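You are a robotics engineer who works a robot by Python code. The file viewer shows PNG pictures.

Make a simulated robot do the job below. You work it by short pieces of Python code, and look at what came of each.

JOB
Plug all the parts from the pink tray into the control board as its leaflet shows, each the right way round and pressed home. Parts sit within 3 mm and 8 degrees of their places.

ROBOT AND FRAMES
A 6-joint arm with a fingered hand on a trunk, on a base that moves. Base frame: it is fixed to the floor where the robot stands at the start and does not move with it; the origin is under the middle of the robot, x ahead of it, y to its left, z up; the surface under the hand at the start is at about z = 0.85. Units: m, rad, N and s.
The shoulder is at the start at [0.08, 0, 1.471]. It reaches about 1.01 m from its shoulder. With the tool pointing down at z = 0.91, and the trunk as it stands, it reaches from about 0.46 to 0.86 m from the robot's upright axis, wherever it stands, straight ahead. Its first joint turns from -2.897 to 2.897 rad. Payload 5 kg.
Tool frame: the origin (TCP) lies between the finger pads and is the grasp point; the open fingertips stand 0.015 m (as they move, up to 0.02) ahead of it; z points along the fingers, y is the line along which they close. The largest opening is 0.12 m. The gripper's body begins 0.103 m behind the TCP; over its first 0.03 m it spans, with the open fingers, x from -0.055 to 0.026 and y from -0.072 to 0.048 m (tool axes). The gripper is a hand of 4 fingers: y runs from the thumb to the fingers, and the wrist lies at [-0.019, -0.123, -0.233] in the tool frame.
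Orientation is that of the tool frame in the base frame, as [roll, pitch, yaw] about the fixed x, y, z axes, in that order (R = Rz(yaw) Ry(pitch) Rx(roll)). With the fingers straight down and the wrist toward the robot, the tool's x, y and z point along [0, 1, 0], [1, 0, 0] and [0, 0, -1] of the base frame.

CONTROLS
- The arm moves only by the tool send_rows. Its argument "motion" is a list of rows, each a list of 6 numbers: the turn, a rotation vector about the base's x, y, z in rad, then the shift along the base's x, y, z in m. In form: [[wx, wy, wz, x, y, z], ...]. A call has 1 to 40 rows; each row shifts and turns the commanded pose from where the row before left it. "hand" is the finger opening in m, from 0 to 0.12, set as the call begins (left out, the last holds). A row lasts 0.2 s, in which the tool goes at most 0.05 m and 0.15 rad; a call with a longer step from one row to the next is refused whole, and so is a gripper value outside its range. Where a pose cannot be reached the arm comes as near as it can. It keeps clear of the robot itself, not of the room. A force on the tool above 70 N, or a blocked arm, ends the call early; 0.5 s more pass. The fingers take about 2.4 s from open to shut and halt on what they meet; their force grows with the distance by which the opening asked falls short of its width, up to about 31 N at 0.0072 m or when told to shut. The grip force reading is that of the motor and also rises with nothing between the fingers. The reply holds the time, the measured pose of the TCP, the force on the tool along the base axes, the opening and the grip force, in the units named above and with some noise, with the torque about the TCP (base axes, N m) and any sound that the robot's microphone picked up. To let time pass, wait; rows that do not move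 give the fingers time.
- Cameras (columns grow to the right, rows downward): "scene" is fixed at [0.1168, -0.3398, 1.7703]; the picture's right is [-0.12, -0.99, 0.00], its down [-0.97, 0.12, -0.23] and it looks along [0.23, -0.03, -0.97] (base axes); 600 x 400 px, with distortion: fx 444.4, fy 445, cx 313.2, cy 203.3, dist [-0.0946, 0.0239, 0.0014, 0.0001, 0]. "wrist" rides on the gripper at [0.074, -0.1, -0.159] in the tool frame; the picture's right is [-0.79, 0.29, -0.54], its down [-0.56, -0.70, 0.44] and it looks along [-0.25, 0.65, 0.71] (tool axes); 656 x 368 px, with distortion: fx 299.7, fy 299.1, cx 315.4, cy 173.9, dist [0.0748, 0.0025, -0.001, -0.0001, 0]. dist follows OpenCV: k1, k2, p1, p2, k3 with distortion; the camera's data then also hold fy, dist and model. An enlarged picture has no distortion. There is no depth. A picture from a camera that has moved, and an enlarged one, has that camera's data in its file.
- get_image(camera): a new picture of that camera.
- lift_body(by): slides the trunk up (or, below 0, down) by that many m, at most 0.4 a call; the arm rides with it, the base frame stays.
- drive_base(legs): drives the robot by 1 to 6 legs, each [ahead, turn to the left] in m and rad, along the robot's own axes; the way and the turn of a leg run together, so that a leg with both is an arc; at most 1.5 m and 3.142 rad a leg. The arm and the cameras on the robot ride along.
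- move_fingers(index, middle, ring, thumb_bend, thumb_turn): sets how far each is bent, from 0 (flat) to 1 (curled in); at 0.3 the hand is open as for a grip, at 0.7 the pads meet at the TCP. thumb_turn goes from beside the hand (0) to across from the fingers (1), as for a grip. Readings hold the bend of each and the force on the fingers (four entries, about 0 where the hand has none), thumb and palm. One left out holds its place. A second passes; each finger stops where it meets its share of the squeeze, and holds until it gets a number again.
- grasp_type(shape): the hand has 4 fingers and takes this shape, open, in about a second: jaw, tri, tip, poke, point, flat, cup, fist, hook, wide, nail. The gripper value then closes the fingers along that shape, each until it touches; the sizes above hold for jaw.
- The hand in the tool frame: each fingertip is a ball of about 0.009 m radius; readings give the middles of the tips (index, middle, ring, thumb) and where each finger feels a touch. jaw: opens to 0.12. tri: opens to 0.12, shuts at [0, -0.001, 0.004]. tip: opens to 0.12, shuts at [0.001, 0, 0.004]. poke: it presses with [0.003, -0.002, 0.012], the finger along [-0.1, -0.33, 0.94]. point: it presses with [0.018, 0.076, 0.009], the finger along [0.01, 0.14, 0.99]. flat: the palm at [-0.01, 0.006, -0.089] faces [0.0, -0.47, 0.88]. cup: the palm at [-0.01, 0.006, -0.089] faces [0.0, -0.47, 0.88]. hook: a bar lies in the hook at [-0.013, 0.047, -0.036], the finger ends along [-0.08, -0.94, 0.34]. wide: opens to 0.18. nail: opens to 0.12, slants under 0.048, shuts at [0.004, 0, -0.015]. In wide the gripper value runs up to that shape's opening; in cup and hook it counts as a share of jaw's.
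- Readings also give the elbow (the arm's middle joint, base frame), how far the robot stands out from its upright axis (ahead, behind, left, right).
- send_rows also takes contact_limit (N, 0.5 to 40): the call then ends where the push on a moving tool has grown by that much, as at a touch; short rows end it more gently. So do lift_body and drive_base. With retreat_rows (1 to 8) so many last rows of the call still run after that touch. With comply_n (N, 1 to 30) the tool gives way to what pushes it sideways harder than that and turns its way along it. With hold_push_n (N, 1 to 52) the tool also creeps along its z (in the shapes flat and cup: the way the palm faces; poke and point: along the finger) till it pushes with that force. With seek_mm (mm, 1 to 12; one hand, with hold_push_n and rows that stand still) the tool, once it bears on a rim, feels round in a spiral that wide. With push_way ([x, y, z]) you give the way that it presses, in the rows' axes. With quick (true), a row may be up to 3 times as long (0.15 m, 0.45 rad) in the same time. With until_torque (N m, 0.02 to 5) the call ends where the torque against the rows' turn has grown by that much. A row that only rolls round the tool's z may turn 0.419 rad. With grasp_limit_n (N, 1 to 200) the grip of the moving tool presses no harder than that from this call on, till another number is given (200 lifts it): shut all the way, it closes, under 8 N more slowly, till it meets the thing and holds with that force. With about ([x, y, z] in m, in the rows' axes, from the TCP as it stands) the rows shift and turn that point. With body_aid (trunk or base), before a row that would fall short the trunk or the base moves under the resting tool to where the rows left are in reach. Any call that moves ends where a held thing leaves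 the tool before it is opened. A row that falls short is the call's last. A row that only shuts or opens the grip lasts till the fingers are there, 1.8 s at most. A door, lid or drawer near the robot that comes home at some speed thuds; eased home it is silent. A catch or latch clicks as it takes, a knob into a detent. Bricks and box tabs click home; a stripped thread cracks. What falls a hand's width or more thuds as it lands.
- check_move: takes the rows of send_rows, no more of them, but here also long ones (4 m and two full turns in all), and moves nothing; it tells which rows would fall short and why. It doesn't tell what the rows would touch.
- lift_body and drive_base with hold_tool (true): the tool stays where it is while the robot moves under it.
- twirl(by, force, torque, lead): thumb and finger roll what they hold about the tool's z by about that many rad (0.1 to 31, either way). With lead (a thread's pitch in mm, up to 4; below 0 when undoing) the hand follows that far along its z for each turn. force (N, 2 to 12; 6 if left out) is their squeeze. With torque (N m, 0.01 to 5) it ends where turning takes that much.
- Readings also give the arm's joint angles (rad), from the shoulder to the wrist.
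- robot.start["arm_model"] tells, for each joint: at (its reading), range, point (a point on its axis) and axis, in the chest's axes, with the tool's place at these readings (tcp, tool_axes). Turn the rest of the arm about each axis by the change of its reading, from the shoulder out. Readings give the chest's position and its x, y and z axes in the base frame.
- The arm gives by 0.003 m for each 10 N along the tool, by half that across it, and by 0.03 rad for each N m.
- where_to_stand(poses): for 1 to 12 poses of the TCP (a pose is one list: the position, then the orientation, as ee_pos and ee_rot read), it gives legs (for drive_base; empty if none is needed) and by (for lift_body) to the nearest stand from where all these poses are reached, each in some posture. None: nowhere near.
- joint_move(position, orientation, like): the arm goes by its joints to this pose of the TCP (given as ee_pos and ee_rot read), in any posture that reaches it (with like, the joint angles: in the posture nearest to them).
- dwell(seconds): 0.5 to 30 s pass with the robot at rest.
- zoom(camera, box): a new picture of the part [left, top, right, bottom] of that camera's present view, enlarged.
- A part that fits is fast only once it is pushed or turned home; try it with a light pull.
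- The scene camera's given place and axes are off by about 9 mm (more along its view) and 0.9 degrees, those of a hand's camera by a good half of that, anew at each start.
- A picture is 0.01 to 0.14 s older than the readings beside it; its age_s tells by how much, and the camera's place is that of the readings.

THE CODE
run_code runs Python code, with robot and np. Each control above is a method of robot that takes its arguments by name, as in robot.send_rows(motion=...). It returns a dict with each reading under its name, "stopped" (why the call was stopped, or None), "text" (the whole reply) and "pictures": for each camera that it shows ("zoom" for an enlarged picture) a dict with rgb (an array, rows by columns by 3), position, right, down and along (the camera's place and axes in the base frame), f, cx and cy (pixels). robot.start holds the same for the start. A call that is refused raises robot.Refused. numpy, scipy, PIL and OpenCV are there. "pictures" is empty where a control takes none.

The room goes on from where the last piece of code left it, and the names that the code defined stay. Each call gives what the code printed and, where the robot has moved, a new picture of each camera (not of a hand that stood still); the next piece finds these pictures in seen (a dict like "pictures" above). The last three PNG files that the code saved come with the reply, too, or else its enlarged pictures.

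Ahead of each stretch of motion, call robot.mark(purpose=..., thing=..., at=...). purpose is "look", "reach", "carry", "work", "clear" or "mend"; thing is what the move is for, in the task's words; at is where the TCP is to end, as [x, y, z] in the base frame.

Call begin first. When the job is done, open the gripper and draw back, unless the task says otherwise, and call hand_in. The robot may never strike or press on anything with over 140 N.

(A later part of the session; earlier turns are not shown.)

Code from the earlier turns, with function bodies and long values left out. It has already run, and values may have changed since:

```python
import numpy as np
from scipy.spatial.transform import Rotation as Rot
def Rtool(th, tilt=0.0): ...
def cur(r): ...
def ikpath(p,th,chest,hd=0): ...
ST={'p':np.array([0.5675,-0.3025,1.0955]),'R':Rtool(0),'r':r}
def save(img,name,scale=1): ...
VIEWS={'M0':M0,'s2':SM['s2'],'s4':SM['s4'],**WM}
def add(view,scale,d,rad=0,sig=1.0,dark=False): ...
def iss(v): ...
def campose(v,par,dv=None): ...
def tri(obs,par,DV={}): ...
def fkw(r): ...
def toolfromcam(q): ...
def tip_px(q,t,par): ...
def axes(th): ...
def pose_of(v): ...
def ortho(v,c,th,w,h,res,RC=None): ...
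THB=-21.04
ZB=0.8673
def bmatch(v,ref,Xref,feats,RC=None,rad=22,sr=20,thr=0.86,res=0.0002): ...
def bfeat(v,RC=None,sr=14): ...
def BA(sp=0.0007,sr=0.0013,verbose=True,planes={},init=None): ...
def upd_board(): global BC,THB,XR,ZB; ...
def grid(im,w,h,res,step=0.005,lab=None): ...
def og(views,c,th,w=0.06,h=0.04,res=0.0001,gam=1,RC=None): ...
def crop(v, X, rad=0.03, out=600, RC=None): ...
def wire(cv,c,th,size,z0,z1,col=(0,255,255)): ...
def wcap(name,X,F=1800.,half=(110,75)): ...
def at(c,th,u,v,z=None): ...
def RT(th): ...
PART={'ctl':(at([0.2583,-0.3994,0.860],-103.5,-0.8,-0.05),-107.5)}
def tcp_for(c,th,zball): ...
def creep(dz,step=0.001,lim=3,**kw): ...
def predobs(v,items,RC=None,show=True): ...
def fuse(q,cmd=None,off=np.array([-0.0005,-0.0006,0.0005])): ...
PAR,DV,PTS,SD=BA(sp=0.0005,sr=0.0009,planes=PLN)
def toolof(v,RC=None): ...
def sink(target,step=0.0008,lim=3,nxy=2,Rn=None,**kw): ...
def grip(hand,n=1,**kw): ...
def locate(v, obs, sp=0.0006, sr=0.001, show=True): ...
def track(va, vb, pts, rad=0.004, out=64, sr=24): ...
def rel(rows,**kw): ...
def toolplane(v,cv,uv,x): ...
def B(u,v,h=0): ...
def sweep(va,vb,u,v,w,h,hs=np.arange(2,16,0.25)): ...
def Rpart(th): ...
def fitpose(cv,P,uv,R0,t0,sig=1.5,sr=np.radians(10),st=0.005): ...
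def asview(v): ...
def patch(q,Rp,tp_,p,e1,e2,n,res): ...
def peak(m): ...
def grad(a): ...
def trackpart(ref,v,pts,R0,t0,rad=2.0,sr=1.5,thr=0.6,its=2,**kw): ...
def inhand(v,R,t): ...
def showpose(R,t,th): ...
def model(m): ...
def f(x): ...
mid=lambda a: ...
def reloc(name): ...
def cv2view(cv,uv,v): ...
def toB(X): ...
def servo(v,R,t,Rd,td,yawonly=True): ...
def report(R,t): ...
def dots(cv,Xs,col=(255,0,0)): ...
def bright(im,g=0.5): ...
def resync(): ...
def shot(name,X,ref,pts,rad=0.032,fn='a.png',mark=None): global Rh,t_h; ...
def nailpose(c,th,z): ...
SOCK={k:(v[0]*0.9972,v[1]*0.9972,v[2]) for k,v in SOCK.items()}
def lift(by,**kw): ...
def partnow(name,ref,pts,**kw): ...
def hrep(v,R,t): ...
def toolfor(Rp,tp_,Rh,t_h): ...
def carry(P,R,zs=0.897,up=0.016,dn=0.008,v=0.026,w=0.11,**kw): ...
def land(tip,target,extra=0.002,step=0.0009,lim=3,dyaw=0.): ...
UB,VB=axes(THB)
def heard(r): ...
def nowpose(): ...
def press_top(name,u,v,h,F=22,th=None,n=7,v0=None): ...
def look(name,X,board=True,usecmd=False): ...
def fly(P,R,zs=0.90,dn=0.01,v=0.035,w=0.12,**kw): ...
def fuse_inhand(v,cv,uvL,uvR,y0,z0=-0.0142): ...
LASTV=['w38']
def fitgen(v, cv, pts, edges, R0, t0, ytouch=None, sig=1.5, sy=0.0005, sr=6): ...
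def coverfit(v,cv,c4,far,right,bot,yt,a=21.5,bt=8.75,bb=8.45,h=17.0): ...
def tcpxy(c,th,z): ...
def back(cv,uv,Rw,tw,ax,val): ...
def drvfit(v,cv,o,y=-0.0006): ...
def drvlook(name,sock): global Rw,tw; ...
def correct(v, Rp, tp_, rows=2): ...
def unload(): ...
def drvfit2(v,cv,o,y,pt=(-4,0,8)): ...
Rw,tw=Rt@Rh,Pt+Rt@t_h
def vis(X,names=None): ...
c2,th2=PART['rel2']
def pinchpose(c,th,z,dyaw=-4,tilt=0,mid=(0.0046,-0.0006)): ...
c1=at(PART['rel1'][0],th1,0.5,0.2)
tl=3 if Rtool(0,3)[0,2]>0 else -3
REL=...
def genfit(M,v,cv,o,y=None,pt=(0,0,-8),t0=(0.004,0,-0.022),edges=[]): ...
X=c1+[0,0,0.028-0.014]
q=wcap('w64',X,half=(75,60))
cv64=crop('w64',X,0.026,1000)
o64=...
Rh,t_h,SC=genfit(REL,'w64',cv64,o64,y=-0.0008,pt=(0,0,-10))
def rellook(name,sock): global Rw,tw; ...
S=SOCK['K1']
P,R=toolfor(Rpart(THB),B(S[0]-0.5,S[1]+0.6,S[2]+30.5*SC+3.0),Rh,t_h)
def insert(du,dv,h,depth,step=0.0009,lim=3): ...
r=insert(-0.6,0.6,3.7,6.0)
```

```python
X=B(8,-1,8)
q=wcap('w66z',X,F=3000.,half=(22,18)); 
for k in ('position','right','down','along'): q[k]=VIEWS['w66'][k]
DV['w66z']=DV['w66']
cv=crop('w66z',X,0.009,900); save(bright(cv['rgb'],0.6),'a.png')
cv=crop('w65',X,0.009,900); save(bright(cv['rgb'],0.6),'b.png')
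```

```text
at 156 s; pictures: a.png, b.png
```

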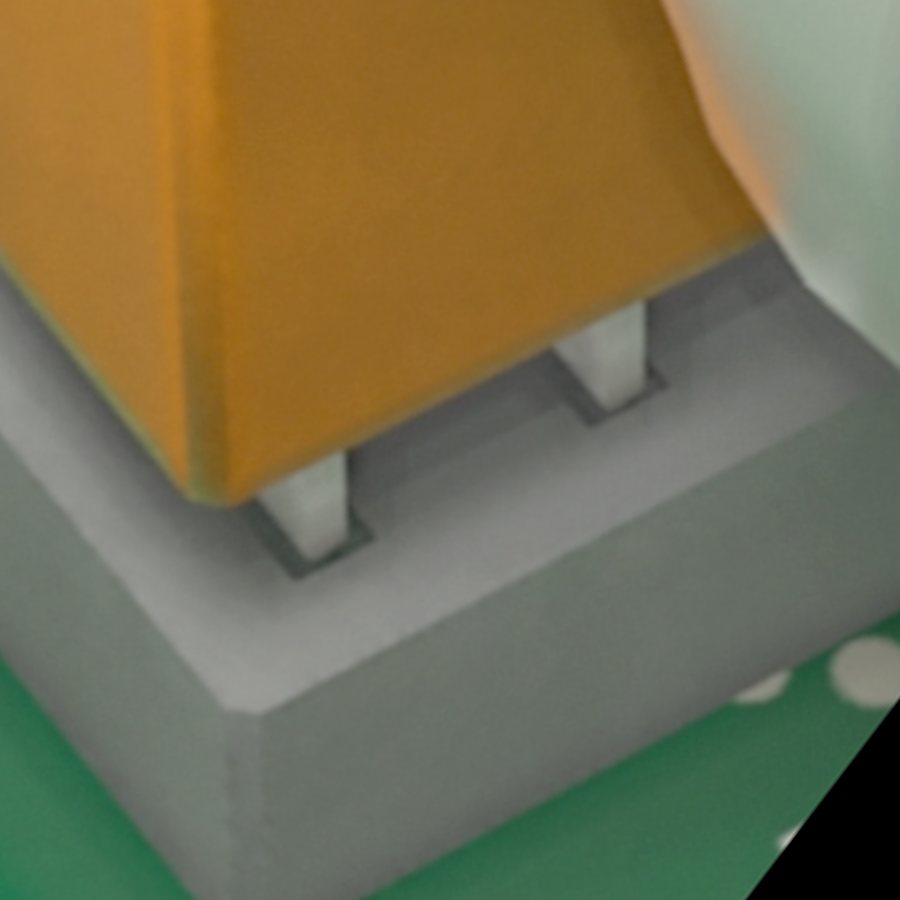

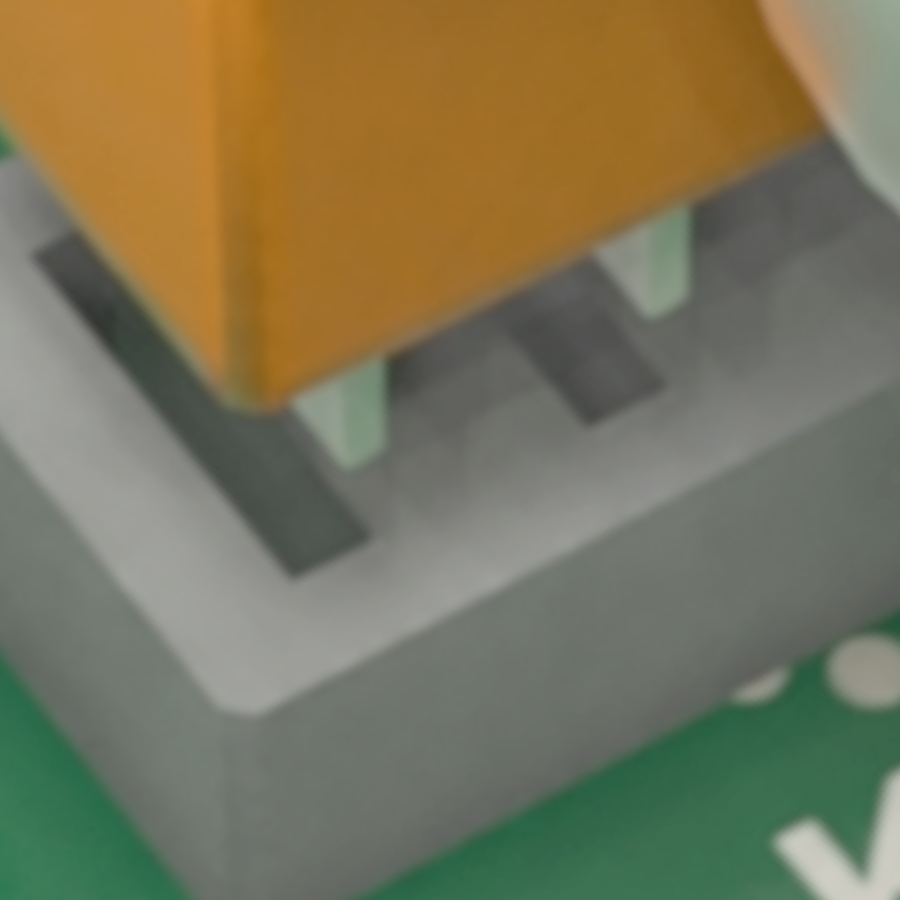

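```python
robot.mark(purpose='work',thing='first relay',at=list(map(float,ST['p']-[0,0,0.005])))
r=rel([[0]*6]*4,hold_push_n=14,push_way=[0,0,-1],seek_mm=2); heard(r); print(r['text'][r['text'].index('chest axes'):])
cv67=rellook('w67','K1')
```

```text
t 161.0 p [ 0.3725 -0.2677  0.8827] th -27.06 z [ 0.0836 -0.0066 -0.9965] F [-2.5, -0.6, 2.4] M [0.03, 0.0, -0.02] open 0.0081 grip 15.0 stop stopped in row 4: it sank and bears again, or is held from two sides; the commanded pose is now the measured one
tips [0.0059, 0.0108, -0.0152] [0.003, -0.0165, -0.0169] ff [12.2, 0.1, 0.0, 0.1, 14.2, 0.0] touch [[0.0014, 0.0035, -0.012], None, None, [0.0018, -0.008, -0.0117]] meanF [-0.38, -0.9, 6.15] sound None
HEARD: heard: snap
chest axes: [[1.0, 0.0, 0.0005], [0.0, 1.0, -0.0001], [-0.0005, 0.0001, 1.0]]
heard: snap
stopped in row 4: it sank and bears again, or is held from two sides; the commanded pose is now the measured one
w67f n 29 rms 0.39 d [ 0.2  0.5 -0.6 -0.9 -0.   0.7] tool [ 0.3727 -0.2682  0.8828]
  board uvh [16.57  3.72 32.19] rot [-0.31  1.19  0.85]
  tip [ 0.8831  0.4953 -5.8792]
cmd [ 0.3741 -0.2664  0.8874] true-cmd (u,v,z) [ 2.1415 -0.5696 -4.5538]
[0.0059, 0.0108, -0.0152] [0.003, -0.0165, -0.0169] [[0.0014, 0.0035, -0.012], None, None, [0.0018, -0.008, -0.0117]] [12.2, 0.1, 0.0, 0.1, 14.2, 0.0]
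at 161 s; pictures: scene, wrist, a.png
```

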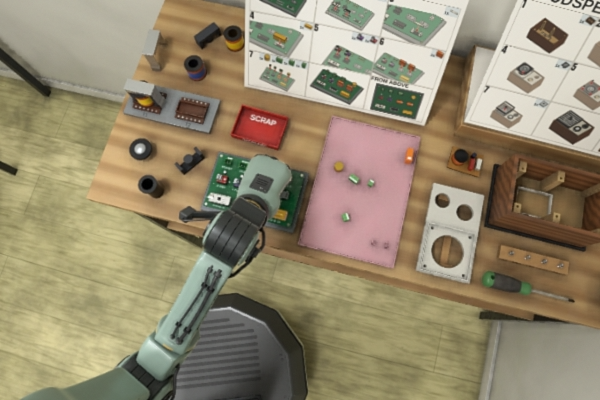

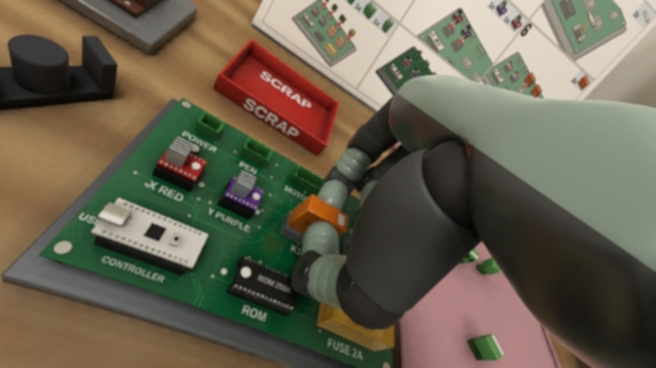

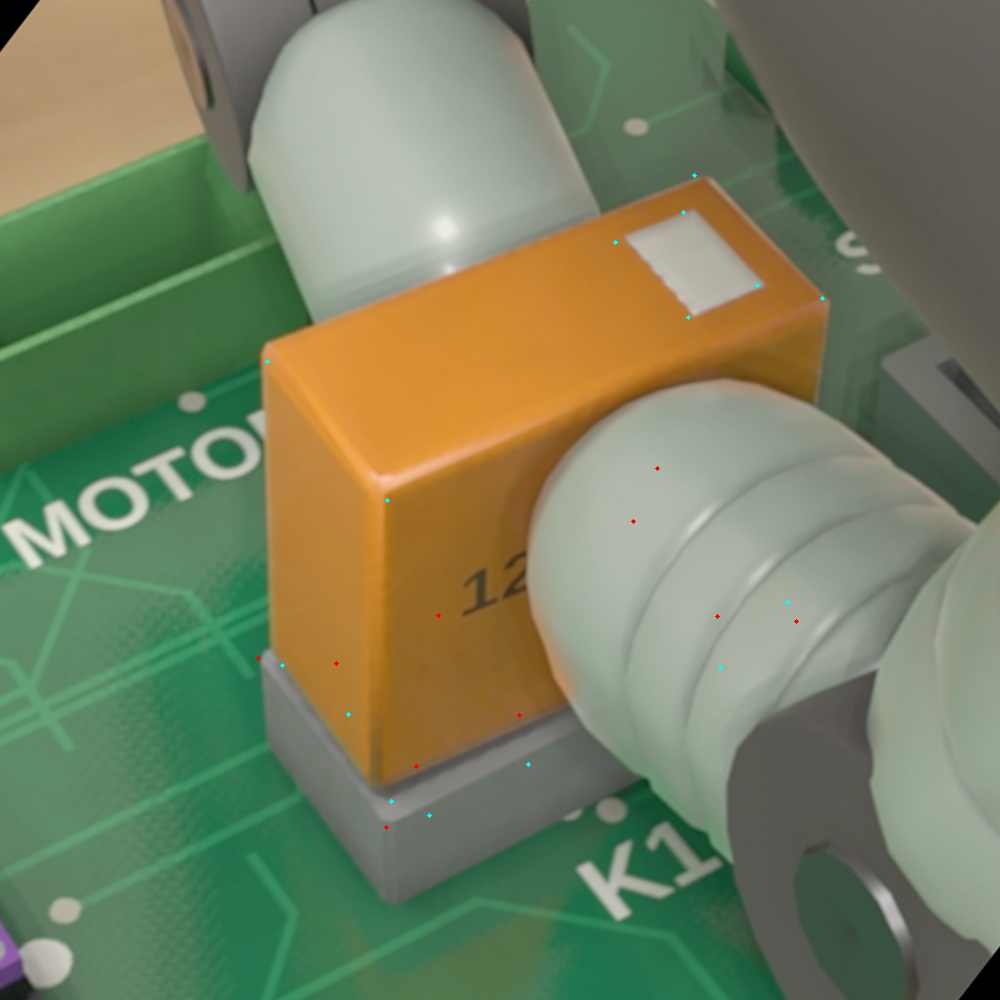

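```python
ST['p'],ST['R']=cur(ST['r']); ST['p']=nowpose()+[0.0005,0.0005,0.0005]
c2=at(PART['rel2'][0],th2,0.2,0.1); c2[2]=0.8845
Pg,Rg=pinchpose(c2,th2,0.8790,dyaw=-5,tilt=tl*4/3); print(Pg)
print(ikpath(Pg,th2-5,np.array([-0.08,0,1.357])))
robot.mark(purpose='clear',thing='first relay',at=list(map(float,ST['p']+[0,0,0.02])))
r=rel([[0,0,0,0,0,0.001],[0,0,0,0,0,0.006],[0,0,0,0,0,0.011]],hand=0.022)
robot.mark(purpose='reach',thing='second relay',at=list(map(float,Pg)))
r=fly(Pg,Rg,zs=0.912,dn=0.022,v=0.033)
q=wcap('w68',c2-[0,0,0.012],half=(75,60)); fuse(q)
cv68=crop('w68',c2-[0,0,0.012],0.03,1000); cv68['rgb']=bright(cv68['rgb'],0.7)
dots(cv68,[c2+Rpart(th2)@np.array(p)*1e-3 for p in REL.values()],(0,255,255)); save(cv68['rgb'],'a.png'); print(r['fingertips'],r.get('touch'),r['finger forces'])
```

```text
[ 0.4053 -0.5841  0.8636]
(array([ 0.817 ,  0.7081,  0.    ,  1.0451, -0.5846, -1.4738,  1.1239]), np.float64(4.2461884322594224e-16), np.float64(0.5332844330748829))
t 162.0 p [ 0.3737 -0.268   0.899 ] th -27.17 z [ 0.0835 -0.0068 -0.9965] F [1.0, 0.0, -0.1] M [0.03, -0.01, -0.02] open 0.0207 grip 0.1 stop None
tips [0.005, 0.0174, -0.0151] [0.0035, -0.0207, -0.0167] ff [0.0, 0.0, 0.1, 0.0, 0.0, 0.0] touch None meanF None sound None
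t 165.8 p [ 0.4027 -0.5858  0.8608] th -112.62 z [-0.0291 -0.0621 -0.9976] F [0.1, -0.2, 0.2] M [0.04, 0.01, 0.01] open 0.0229 grip 0.0 stop None
[[0.0038, 0.0196, -0.0154], [-0.0113, -0.0047, -0.0566], [-0.0328, -0.008, -0.0658], [0.0035, -0.0207, -0.0167]] None [0.0, 0.1, 0.0, 0.0, 0.0, 0.1]
at 166 s; pictures: scene, wrist, a.png
```

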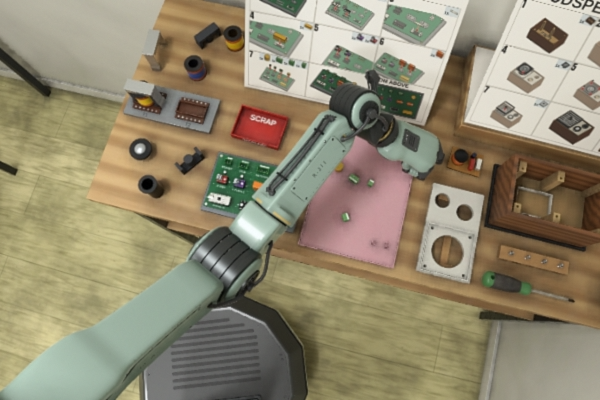

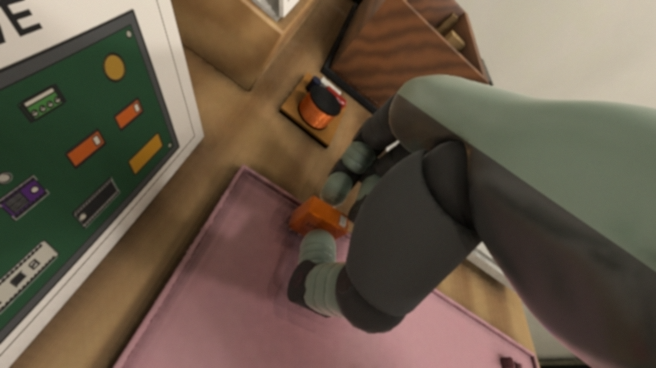

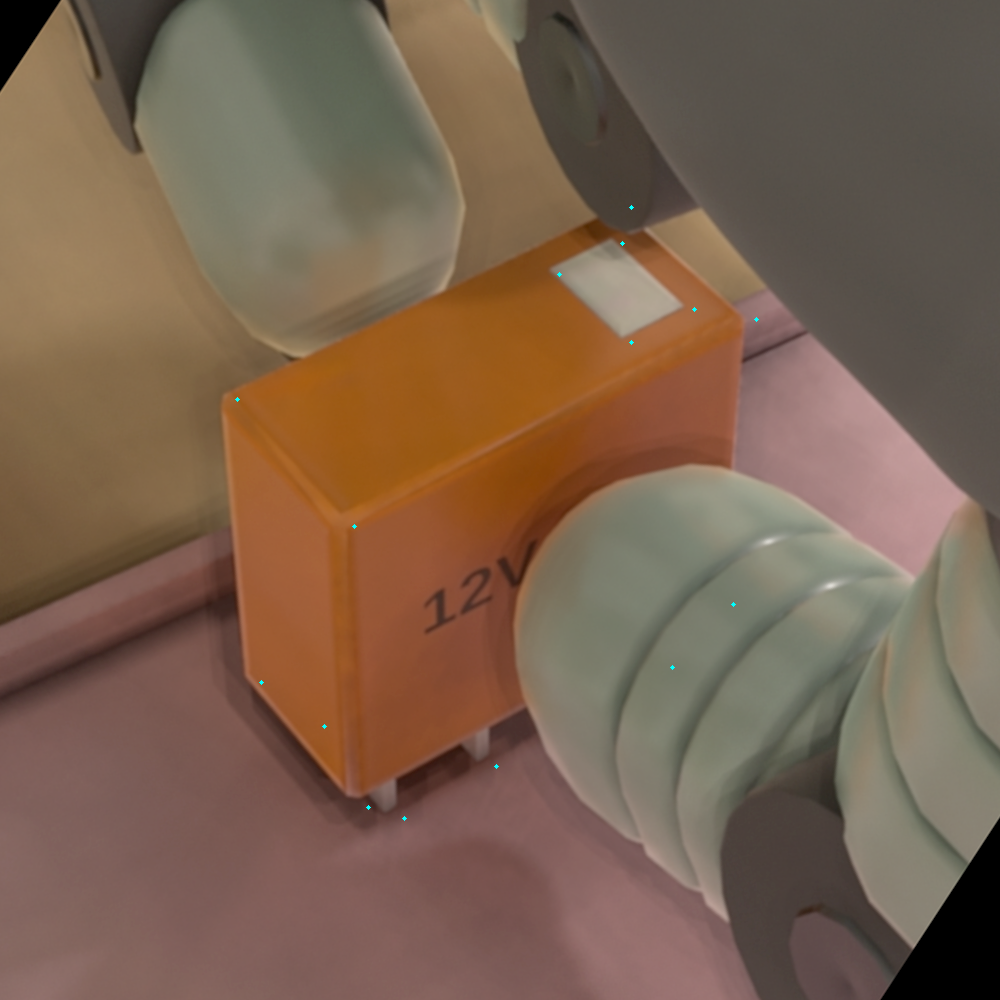

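```python
r=grip(0.0,grasp_limit_n=15)
assert r['touch'][0] is not None and r['touch'][3] is not None
robot.mark(purpose='carry',thing='second relay',at=list(map(float,B(60,3,12))))
r=rel([[0,0,0,0,0,0.004],[0,0,0,0,0,0.008],[0,0,0,0,0,0.010],[0,0,0,0,0,0.006]])
X=c2+[0,0,0.028-0.014]
q=wcap('w69',X,half=(75,60)); fuse(q)
cv69=crop('w69',X,0.026,1000); cv69['rgb']=bright(cv69['rgb'],0.6); Pt,Rt=toolof('w69')
dots(cv69,[Pt+Rt@(t_h+Rh@np.array(p)*SC*1e-3) for p in REL.values()],(0,255,255)); save(cv69['rgb'],'a.png')
```

```text
t 167.3 p [ 0.4029 -0.5857  0.8608] th -112.57 z [-0.0268 -0.062  -0.9977] F [0.2, -0.2, 0.0] M [0.01, -0.02, 0.02] open 0.0065 grip 14.5 stop None
tips [0.0059, 0.011, -0.0155] [0.0022, -0.0159, -0.0173] ff [11.7, 0.1, 0.1, 0.0, 11.7, 0.0] touch [[0.0029, 0.0036, -0.0126], None, None, [0.0046, -0.0074, -0.0112]]
t 168.5 p [ 0.4052 -0.5857  0.8886] th -112.69 z [-0.0264 -0.0632 -0.9976] F [-0.5, 0.0, 0.5] M [0.01, 0.05, 0.01] open 0.0063 grip 15.1 stop None
tips [0.0063, 0.0113, -0.0141] [0.0022, -0.0159, -0.0173] ff [11.8, 0.0, 0.0, 0.0, 11.7, 0.1] touch [[0.0033, 0.0051, -0.013], None, None, [0.0038, -0.0083, -0.0123]] meanF None sound None
at 169 s; pictures: scene, wrist, a.png
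```

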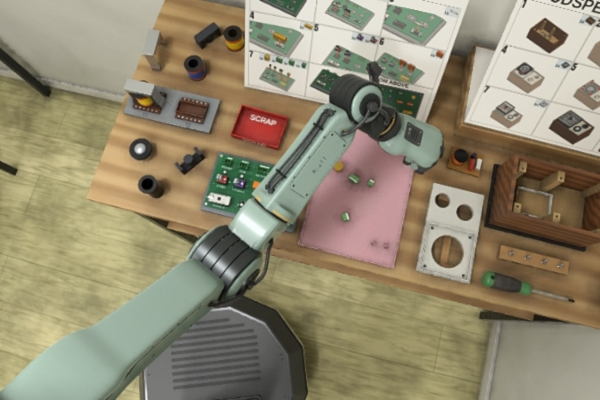

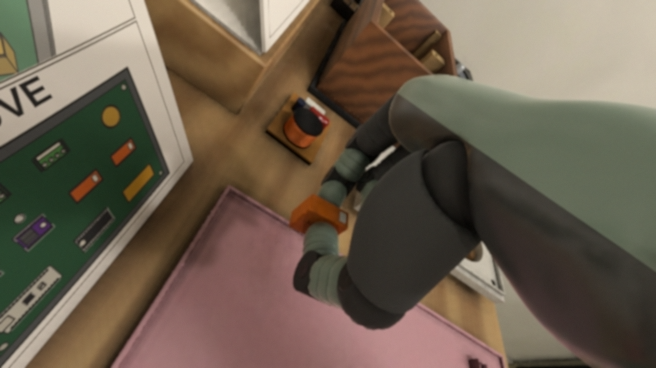

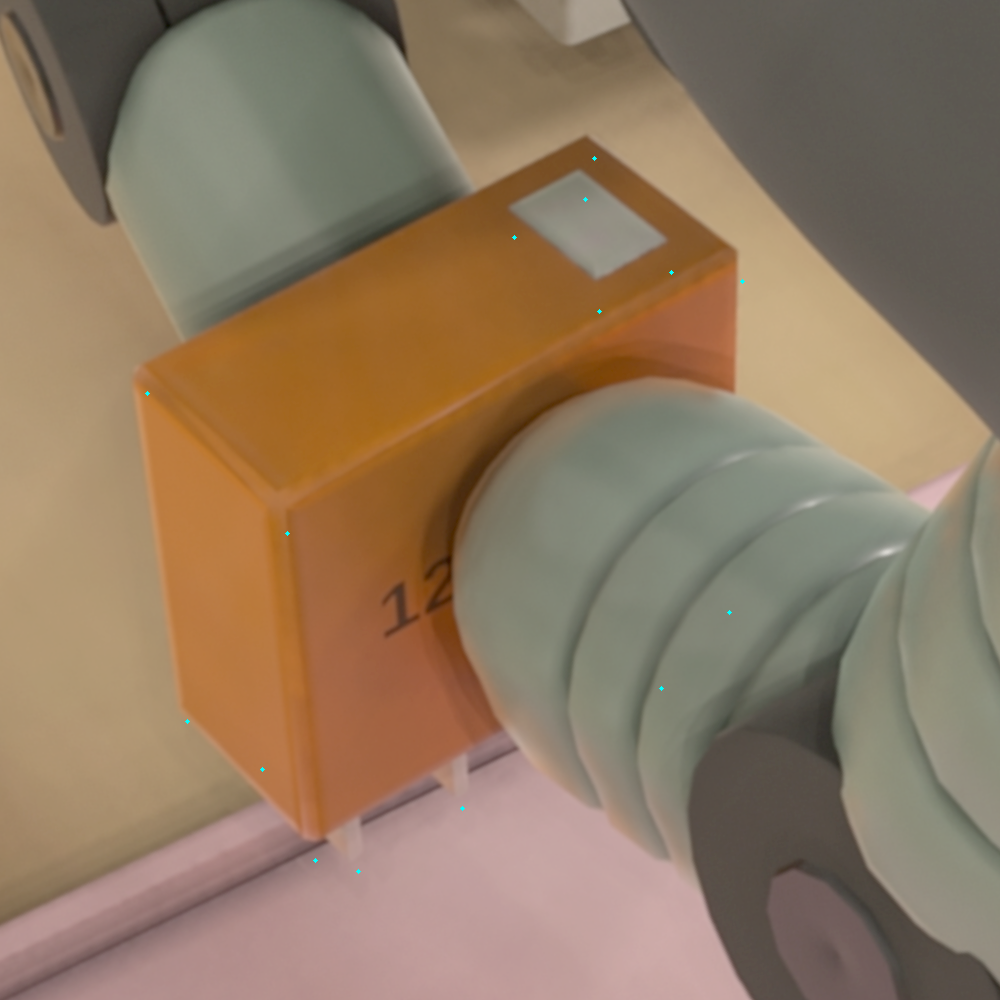

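```python
o69=dict(mFL=(509,209),mFR=(579,169),mNR=(668,240),mNL=(596,280),tFL=(135,373),tFR=(586,135),tNR=(737,251),tNL=(281,505),bFL=(181,706),bNL=(314,839),k1N=(354,857),k2N=(460,792))
Rh,t_h,SC=genfit(REL,'w69',cv69,o69,y=-0.0010,pt=(0,0,-11))
S=SOCK['K2']
P,R=toolfor(Rpart(THB),B(S[0]-0.9,S[1]+1.1,S[2]+30.5*SC+2.8),Rh,t_h); print(P,R[:,2])
r=carry(P,R,zs=0.903,dn=0.006)
cv70=rellook('w70','K2')
```

```text
res [-1.  -0.1 -0.4  0.9 -1.   1.  -0.9  0.8  1.4 -2.7  0.6 -2.6  0.6 -0.3  0.3  0.2  0.1 -0.  -0.5  1.8  0.8 -0.5  0.   0. ] -0.7 
 inhand t [  6.65  -0.33 -24.83] rot [-5.59 -0.2   7.24] sd [0.23 0.2  0.23] [0.16 0.26 0.33]
scale 1.0038014049856032 t [ 0.0064  0.0001 -0.0243]
[ 0.3577 -0.3091  0.8895] [ 0.0898 -0.0378 -0.9952]
t 172.4 p [ 0.3568 -0.3105  0.8876] th -28.50 z [ 0.0855 -0.0384 -0.9956] F [0.0, 0.3, 0.3] M [-0.01, 0.0, 0.01] open 0.0062 grip 15.0 stop None
w70f n 31 rms 0.39 d [ 1.   0.4 -0.2 -0.8 -0.1  1.1] tool [ 0.3558 -0.3103  0.8881]
  board uvh [60.95  2.89 39.57] rot [-0.22 -0.05  0.01]
  tip [ 0.9217 -0.2797  1.4509]
cmd [ 0.3577 -0.3091  0.8895] true-cmd (u,v,z) [ 1.8161 -1.3538 -1.3495]
[0.0063, 0.0113, -0.0141] [0.0033, -0.0159, -0.0167] [[0.0027, 0.0051, -0.0118], None, None, [0.0021, -0.0074, -0.0117]] [12.6, 0.0, 0.1, 0.0, 12.2, 0.1]
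at 172 s; pictures: scene, wrist, a.png
```

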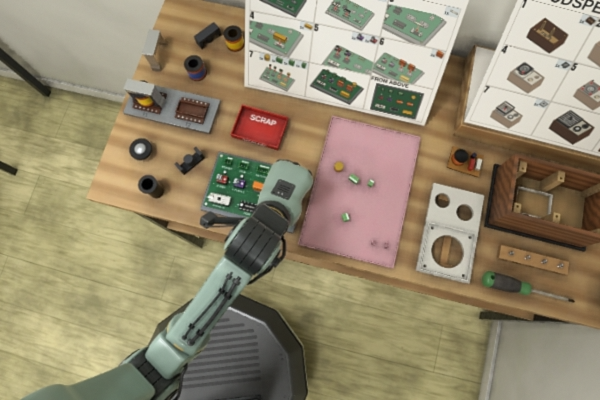

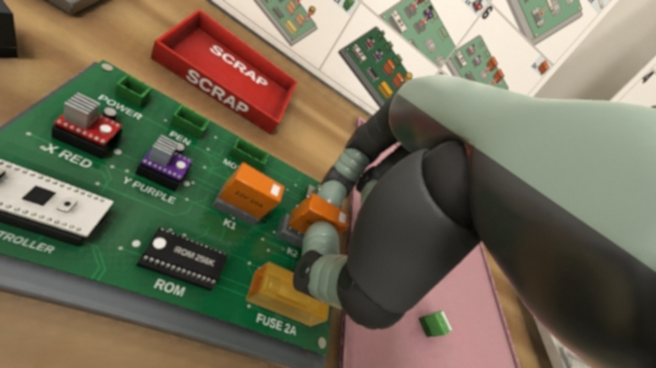

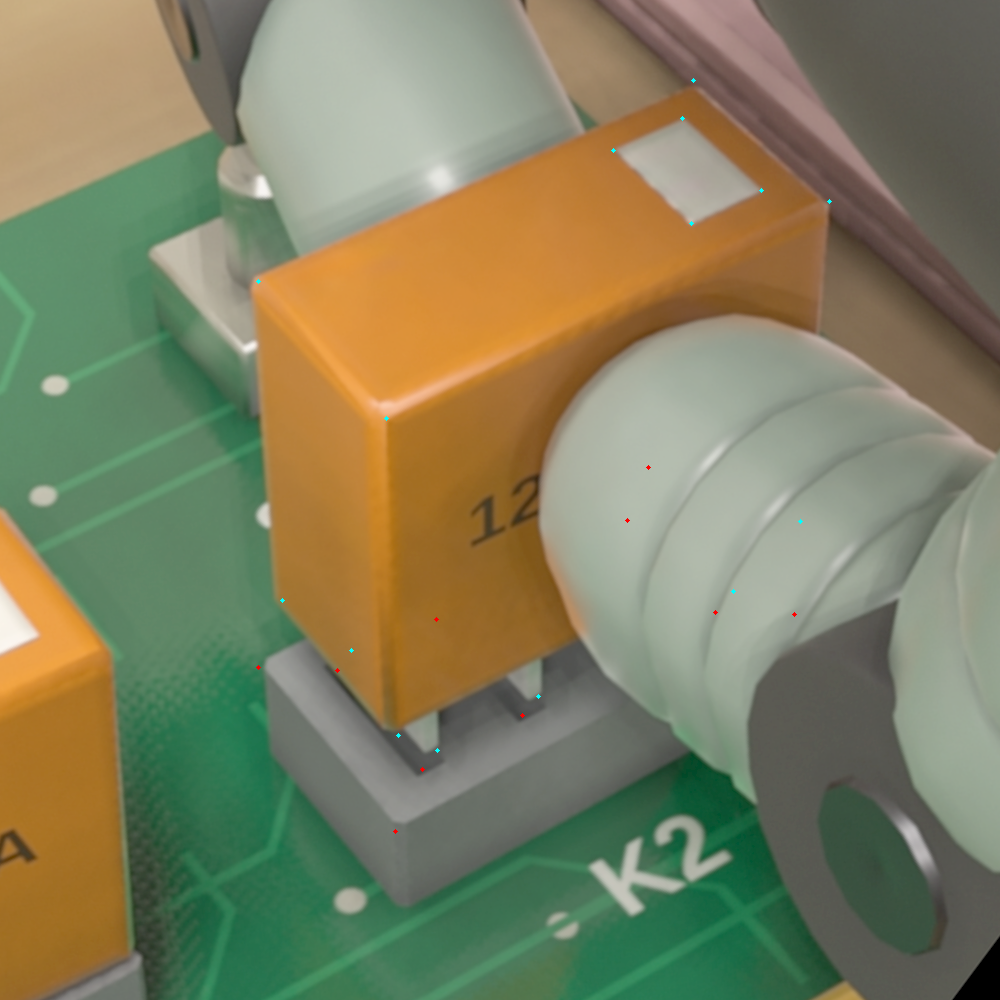

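```python
r=insert(-0.8,0.25,1.5,7.0,lim=6)
cv71=rellook('w71','K2')
```

```text
t 174.8 p [ 0.3572 -0.3105  0.8834] th -28.41 z [ 0.0866 -0.0343 -0.9957] F [1.5, -1.2, 0.4] M [0.02, -0.02, 0.02] open 0.0069 grip 15.0 stop stopped in row 10: the force on the tool changed by as much as was asked; the commanded pose now lies on the row's line, as far along as the tool got
tips [0.0063, 0.0113, -0.0141] [0.0033, -0.0159, -0.0167] ff [12.9, 0.0, 0.0, 0.0, 12.2, 0.0] touch [[0.0022, 0.005, -0.0119], None, None, [0.0027, -0.0081, -0.0115]] meanF None sound None
HEARD: None
w71f n 31 rms 0.39 d [ 0.6  0.4 -1.  -0.5 -0.4  1.7] tool [ 0.3568 -0.3106  0.8853]
  board uvh [60.91  3.92 36.78] rot [-0.27  0.06  0.02]
  tip [ 0.8256  0.7241 -1.3349]
cmd [ 0.3583 -0.3084  0.8857] true-cmd (u,v,z) [ 2.5314 -0.5933 -0.3858]
[0.0063, 0.0113, -0.0141] [0.0033, -0.0159, -0.0167] [[0.0022, 0.005, -0.0119], None, None, [0.0027, -0.0081, -0.0115]] [12.9, 0.0, 0.0, 0.0, 12.2, 0.0]
at 175 s; pictures: scene, wrist, a.png
```

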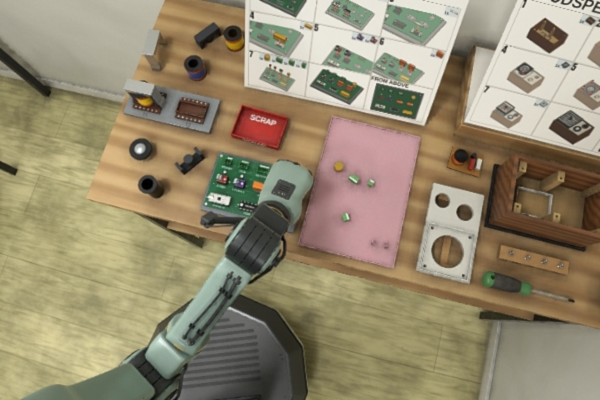

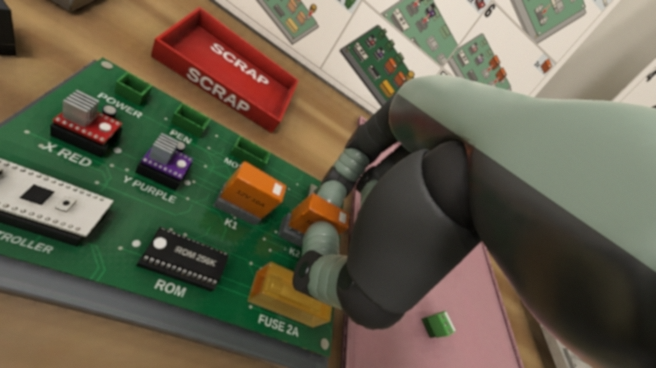

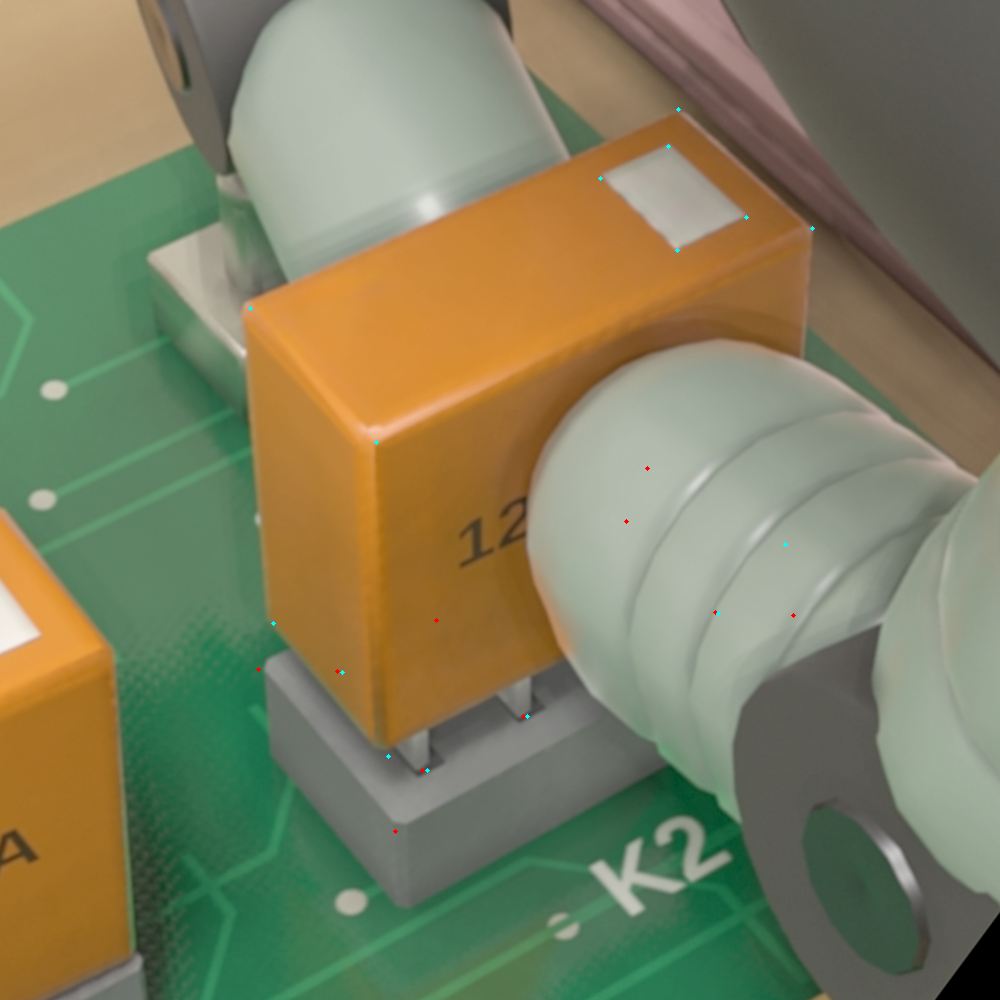

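```python
robot.mark(purpose='work',thing='second relay',at=list(map(float,ST['p']-[0,0,0.005])))
r=rel([[0]*6]*7,hold_push_n=14,push_way=[0,0,-1]); heard(r); print(r['text'][r['text'].index('chest axes'):])
cv72=rellook('w72','K2')
```

```text
t 176.4 p [ 0.3578 -0.3104  0.8793] th -28.57 z [ 0.0873 -0.0372 -0.9955] F [-1.3, -2.9, 13.0] M [0.16, 0.1, -0.01] open 0.0079 grip 14.6 stop None
tips [0.0055, 0.0111, -0.0153] [0.0032, -0.0163, -0.0184] ff [15.5, 0.0, 0.0, 0.0, 18.5, 0.0] touch [[0.0036, 0.0036, -0.0109], None, None, [0.0019, -0.0079, -0.0111]] meanF [-1.02, -2.33, 9.86] sound None
HEARD: None
chest axes: [[1.0, 0.0, 0.0009], [0.0, 1.0, -0.0002], [-0.0009, 0.0002, 1.0]]
w72f n 31 rms 0.40 d [ 0.8 -0.2 -0.1 -0.3 -0.3  1.8] tool [ 0.3567 -0.3111  0.8818]
  board uvh [61.42  3.98 33.24] rot [-0.12  0.01 -0.06]
  tip [ 1.361   0.866  -4.8805]
cmd [ 0.3583 -0.3084  0.8857] true-cmd (u,v,z) [ 3.0635 -0.4774 -3.922 ]
[0.0055, 0.0111, -0.0153] [0.0032, -0.0163, -0.0184] [[0.0036, 0.0036, -0.0109], None, None, [0.0019, -0.0079, -0.0111]] [15.5, 0.0, 0.0, 0.0, 18.5, 0.0]
at 176 s; pictures: scene, wrist, a.png
```

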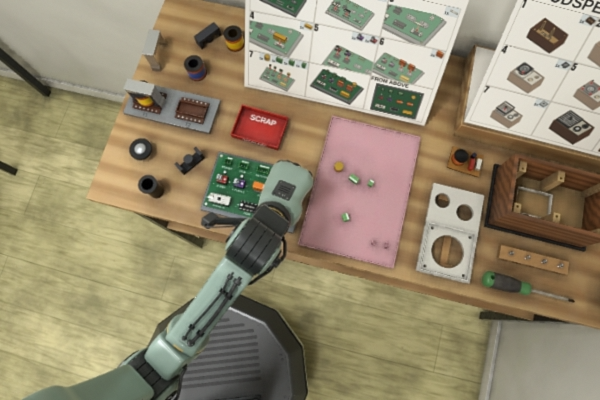

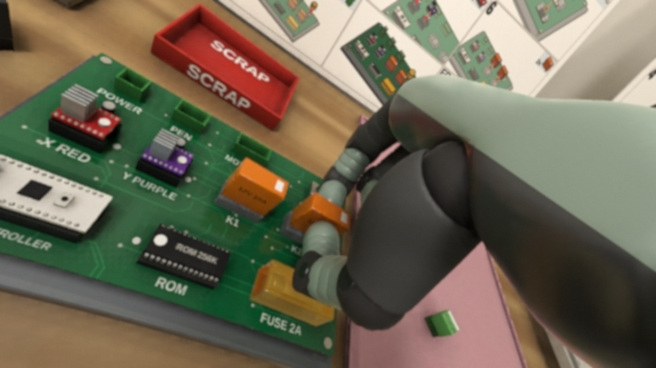

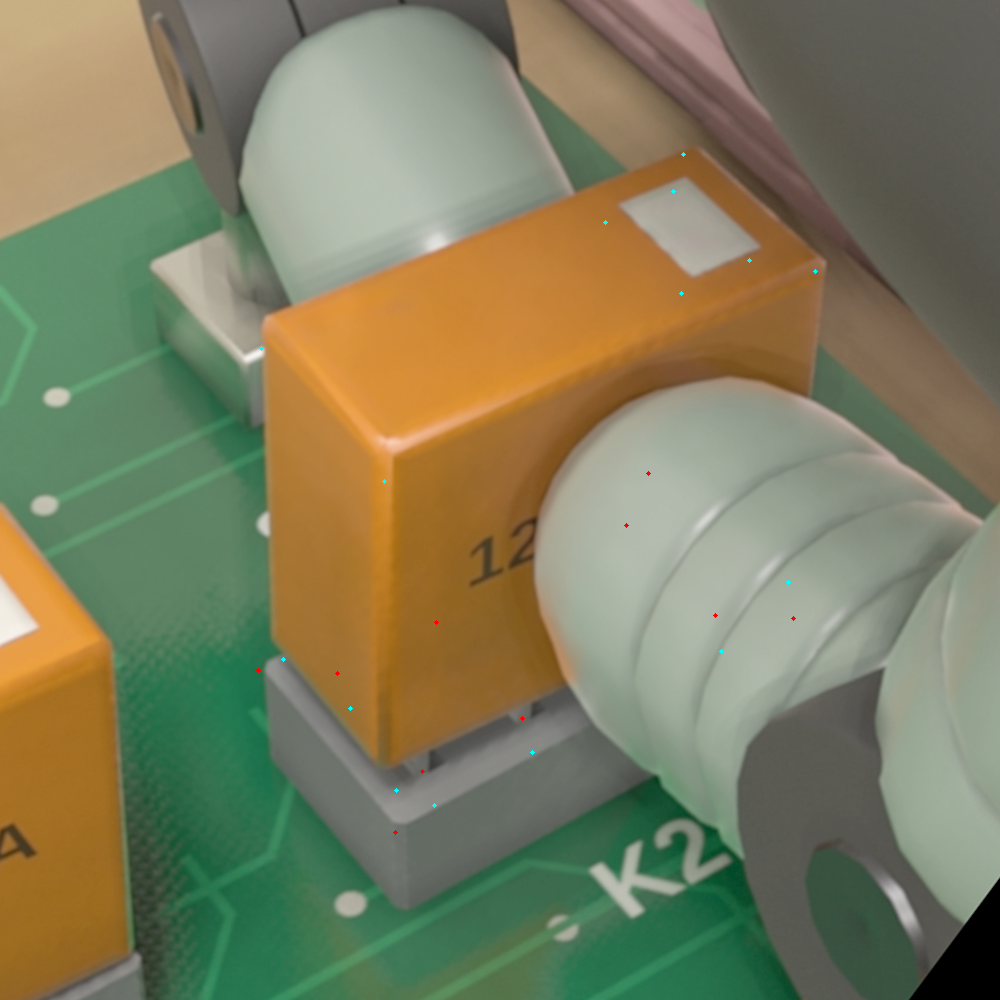

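```python
d=0.0008*UB
r=rel([[0,0,0,*d],[0,0,0,*d]]+[[0]*6]*5,hold_push_n=17,push_way=[0,0,-1],hand=0.0,grasp_limit_n=22); heard(r); print(r['text'][r['text'].index('chest axes'):])
cv73=rellook('w73','K2')
```

```text
t 178.0 p [ 0.3574 -0.3106  0.8785] th -28.52 z [ 0.0852 -0.0348 -0.9958] F [-1.7, -0.6, 16.3] M [0.26, 0.26, 0.04] open 0.0071 grip 22.2 stop None
tips [0.0046, 0.0112, -0.015] [0.0035, -0.0158, -0.0173] ff [21.6, 0.1, 0.0, 0.1, 31.7, 0.1] touch [[0.0006, 0.0041, -0.0098], None, None, [0.0007, -0.0113, -0.0104]] meanF [-1.16, 0.12, 16.53] sound None
HEARD: None
chest axes: [[1.0, 0.0001, 0.0011], [-0.0001, 1.0, -0.0007], [-0.0011, 0.0007, 1.0]]
w73f n 31 rms 0.42 d [ 0.7  0.7 -0.2 -0.1 -0.8  1.1] tool [ 0.3565 -0.3111  0.8811]
  board uvh [61.51  3.87 32.59] rot [-0.42  0.04 -0.01]
  tip [ 1.436   0.5978 -5.5272]
cmd [ 0.3577 -0.3099  0.8857] true-cmd (u,v,z) [ 1.541  -0.7072 -4.5803]
[0.0046, 0.0112, -0.015] [0.0035, -0.0158, -0.0173] [[0.0006, 0.0041, -0.0098], None, None, [0.0007, -0.0113, -0.0104]] [21.6, 0.1, 0.0, 0.1, 31.7, 0.1]
at 178 s; pictures: scene, wrist, a.png
```

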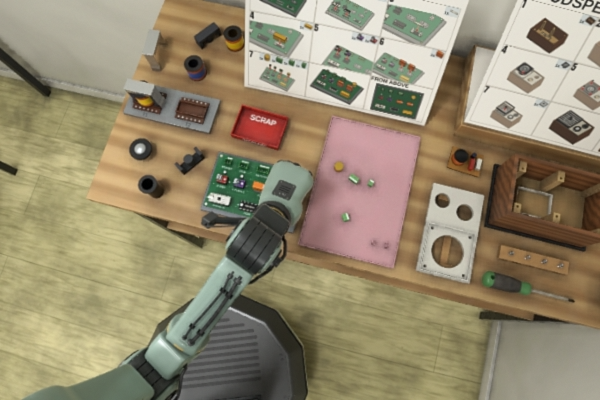

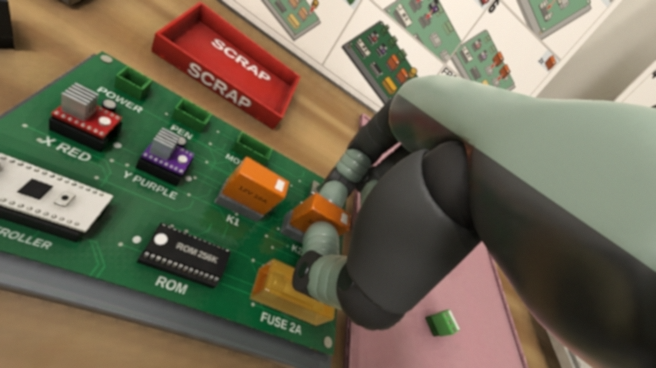

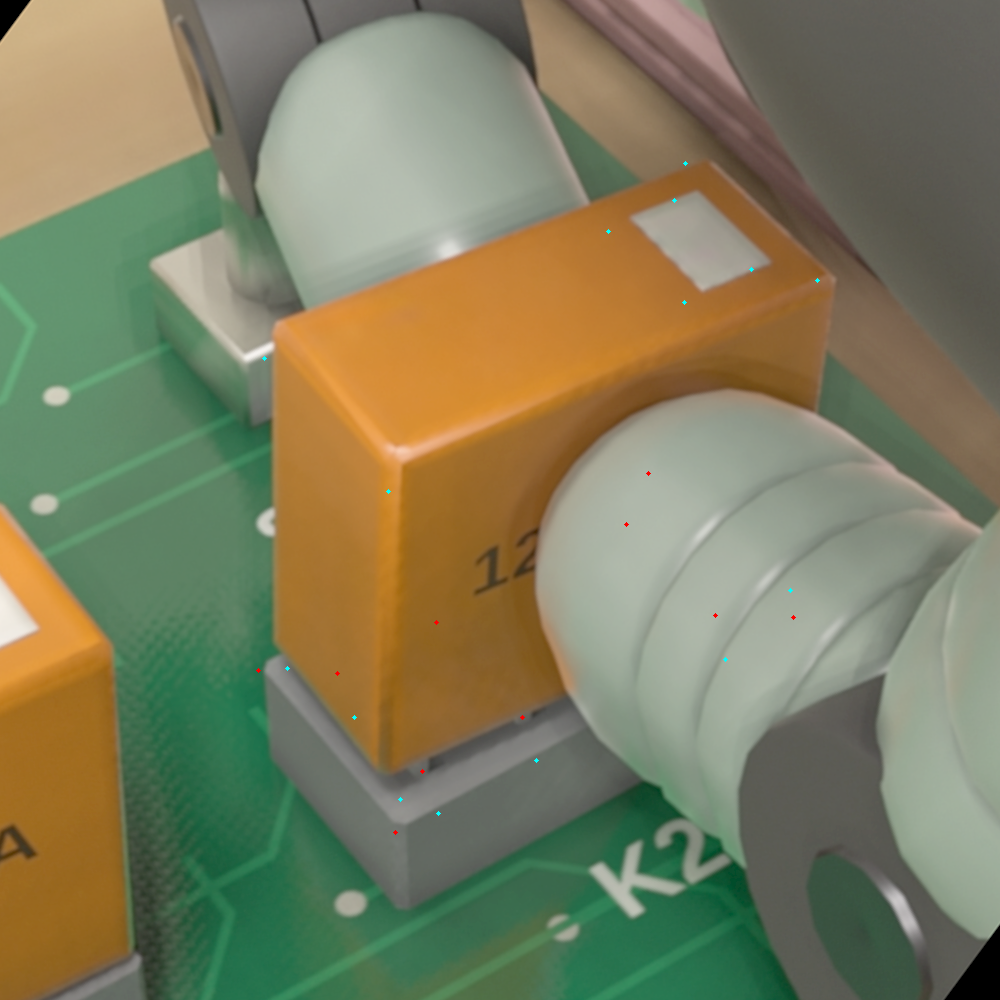

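```python
robot.mark(purpose='mend',thing='second relay',at=list(map(float,B(60,3,31))))
unload()
ST['p']=np.r_[ST['p'][:2],ST['p'][2]]
z_goal=ZB+0.0345+0.003-0.0056+0.001
dz=z_goal-ST['p'][2]; print(dz)
w=Rot.from_matrix(Rtool(-26)@ST['R'].T).as_rotvec()
r=rel([[0,0,0,0,0,0.001],[*(w*0.3),0,0,(dz-0.001)*0.3],[*(w*0.4),0,0,(dz-0.001)*0.45],[*(w*0.3),0,0,(dz-0.001)*0.25]],hand=0.02)
look('w74',B(60,3,25)); cv=crop('w74',B(60,3,26),0.034,1000); cv['rgb']=bright(cv['rgb'],0.6)
dots(cv,[B(60.05,3.05,33)+Rpart(THB)@np.array(p)*1e-3 for p in REL.values()],(0,255,255)); save(cv['rgb'],'a.png'); print(toB(toolof('w74')[0]))
```

```text
t 178.5 p [ 0.3575 -0.3106  0.879 ] th -28.57 z [ 0.0846 -0.0358 -0.9958] F [0.0, -0.6, 3.7] M [0.07, 0.08, 0.04] open 0.0065 grip 21.6 stop None
tips [0.0046, 0.0112, -0.015] [0.0035, -0.0158, -0.0173] ff [18.9, 0.0, 0.1, 0.0, 21.2, 0.0] touch [[0.0007, 0.0035, -0.0101], None, None, [0.001, -0.0088, -0.0113]] meanF None sound None
0.025471623249398223
t 179.7 p [ 0.357  -0.3107  0.9046] th -26.17 z [-0.005 -0.002 -1.   ] F [-0.2, 0.4, 0.4] M [0.0, 0.02, -0.02] open 0.0203 grip 0.1 stop None
tips [0.0042, 0.0183, -0.0152] [0.0025, -0.0211, -0.0162] ff [0.0, 0.1, 0.0, 0.1, 0.0, 0.0] touch None meanF None sound None
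w74f n 34 rms 0.37 d [ 0.9  0.1 -0.1 -0.8 -0.4  1.9] tool [ 0.3563 -0.3116  0.9059]
[68.4314  5.1754 33.0545]
at 180 s; pictures: scene, wrist, a.png
```

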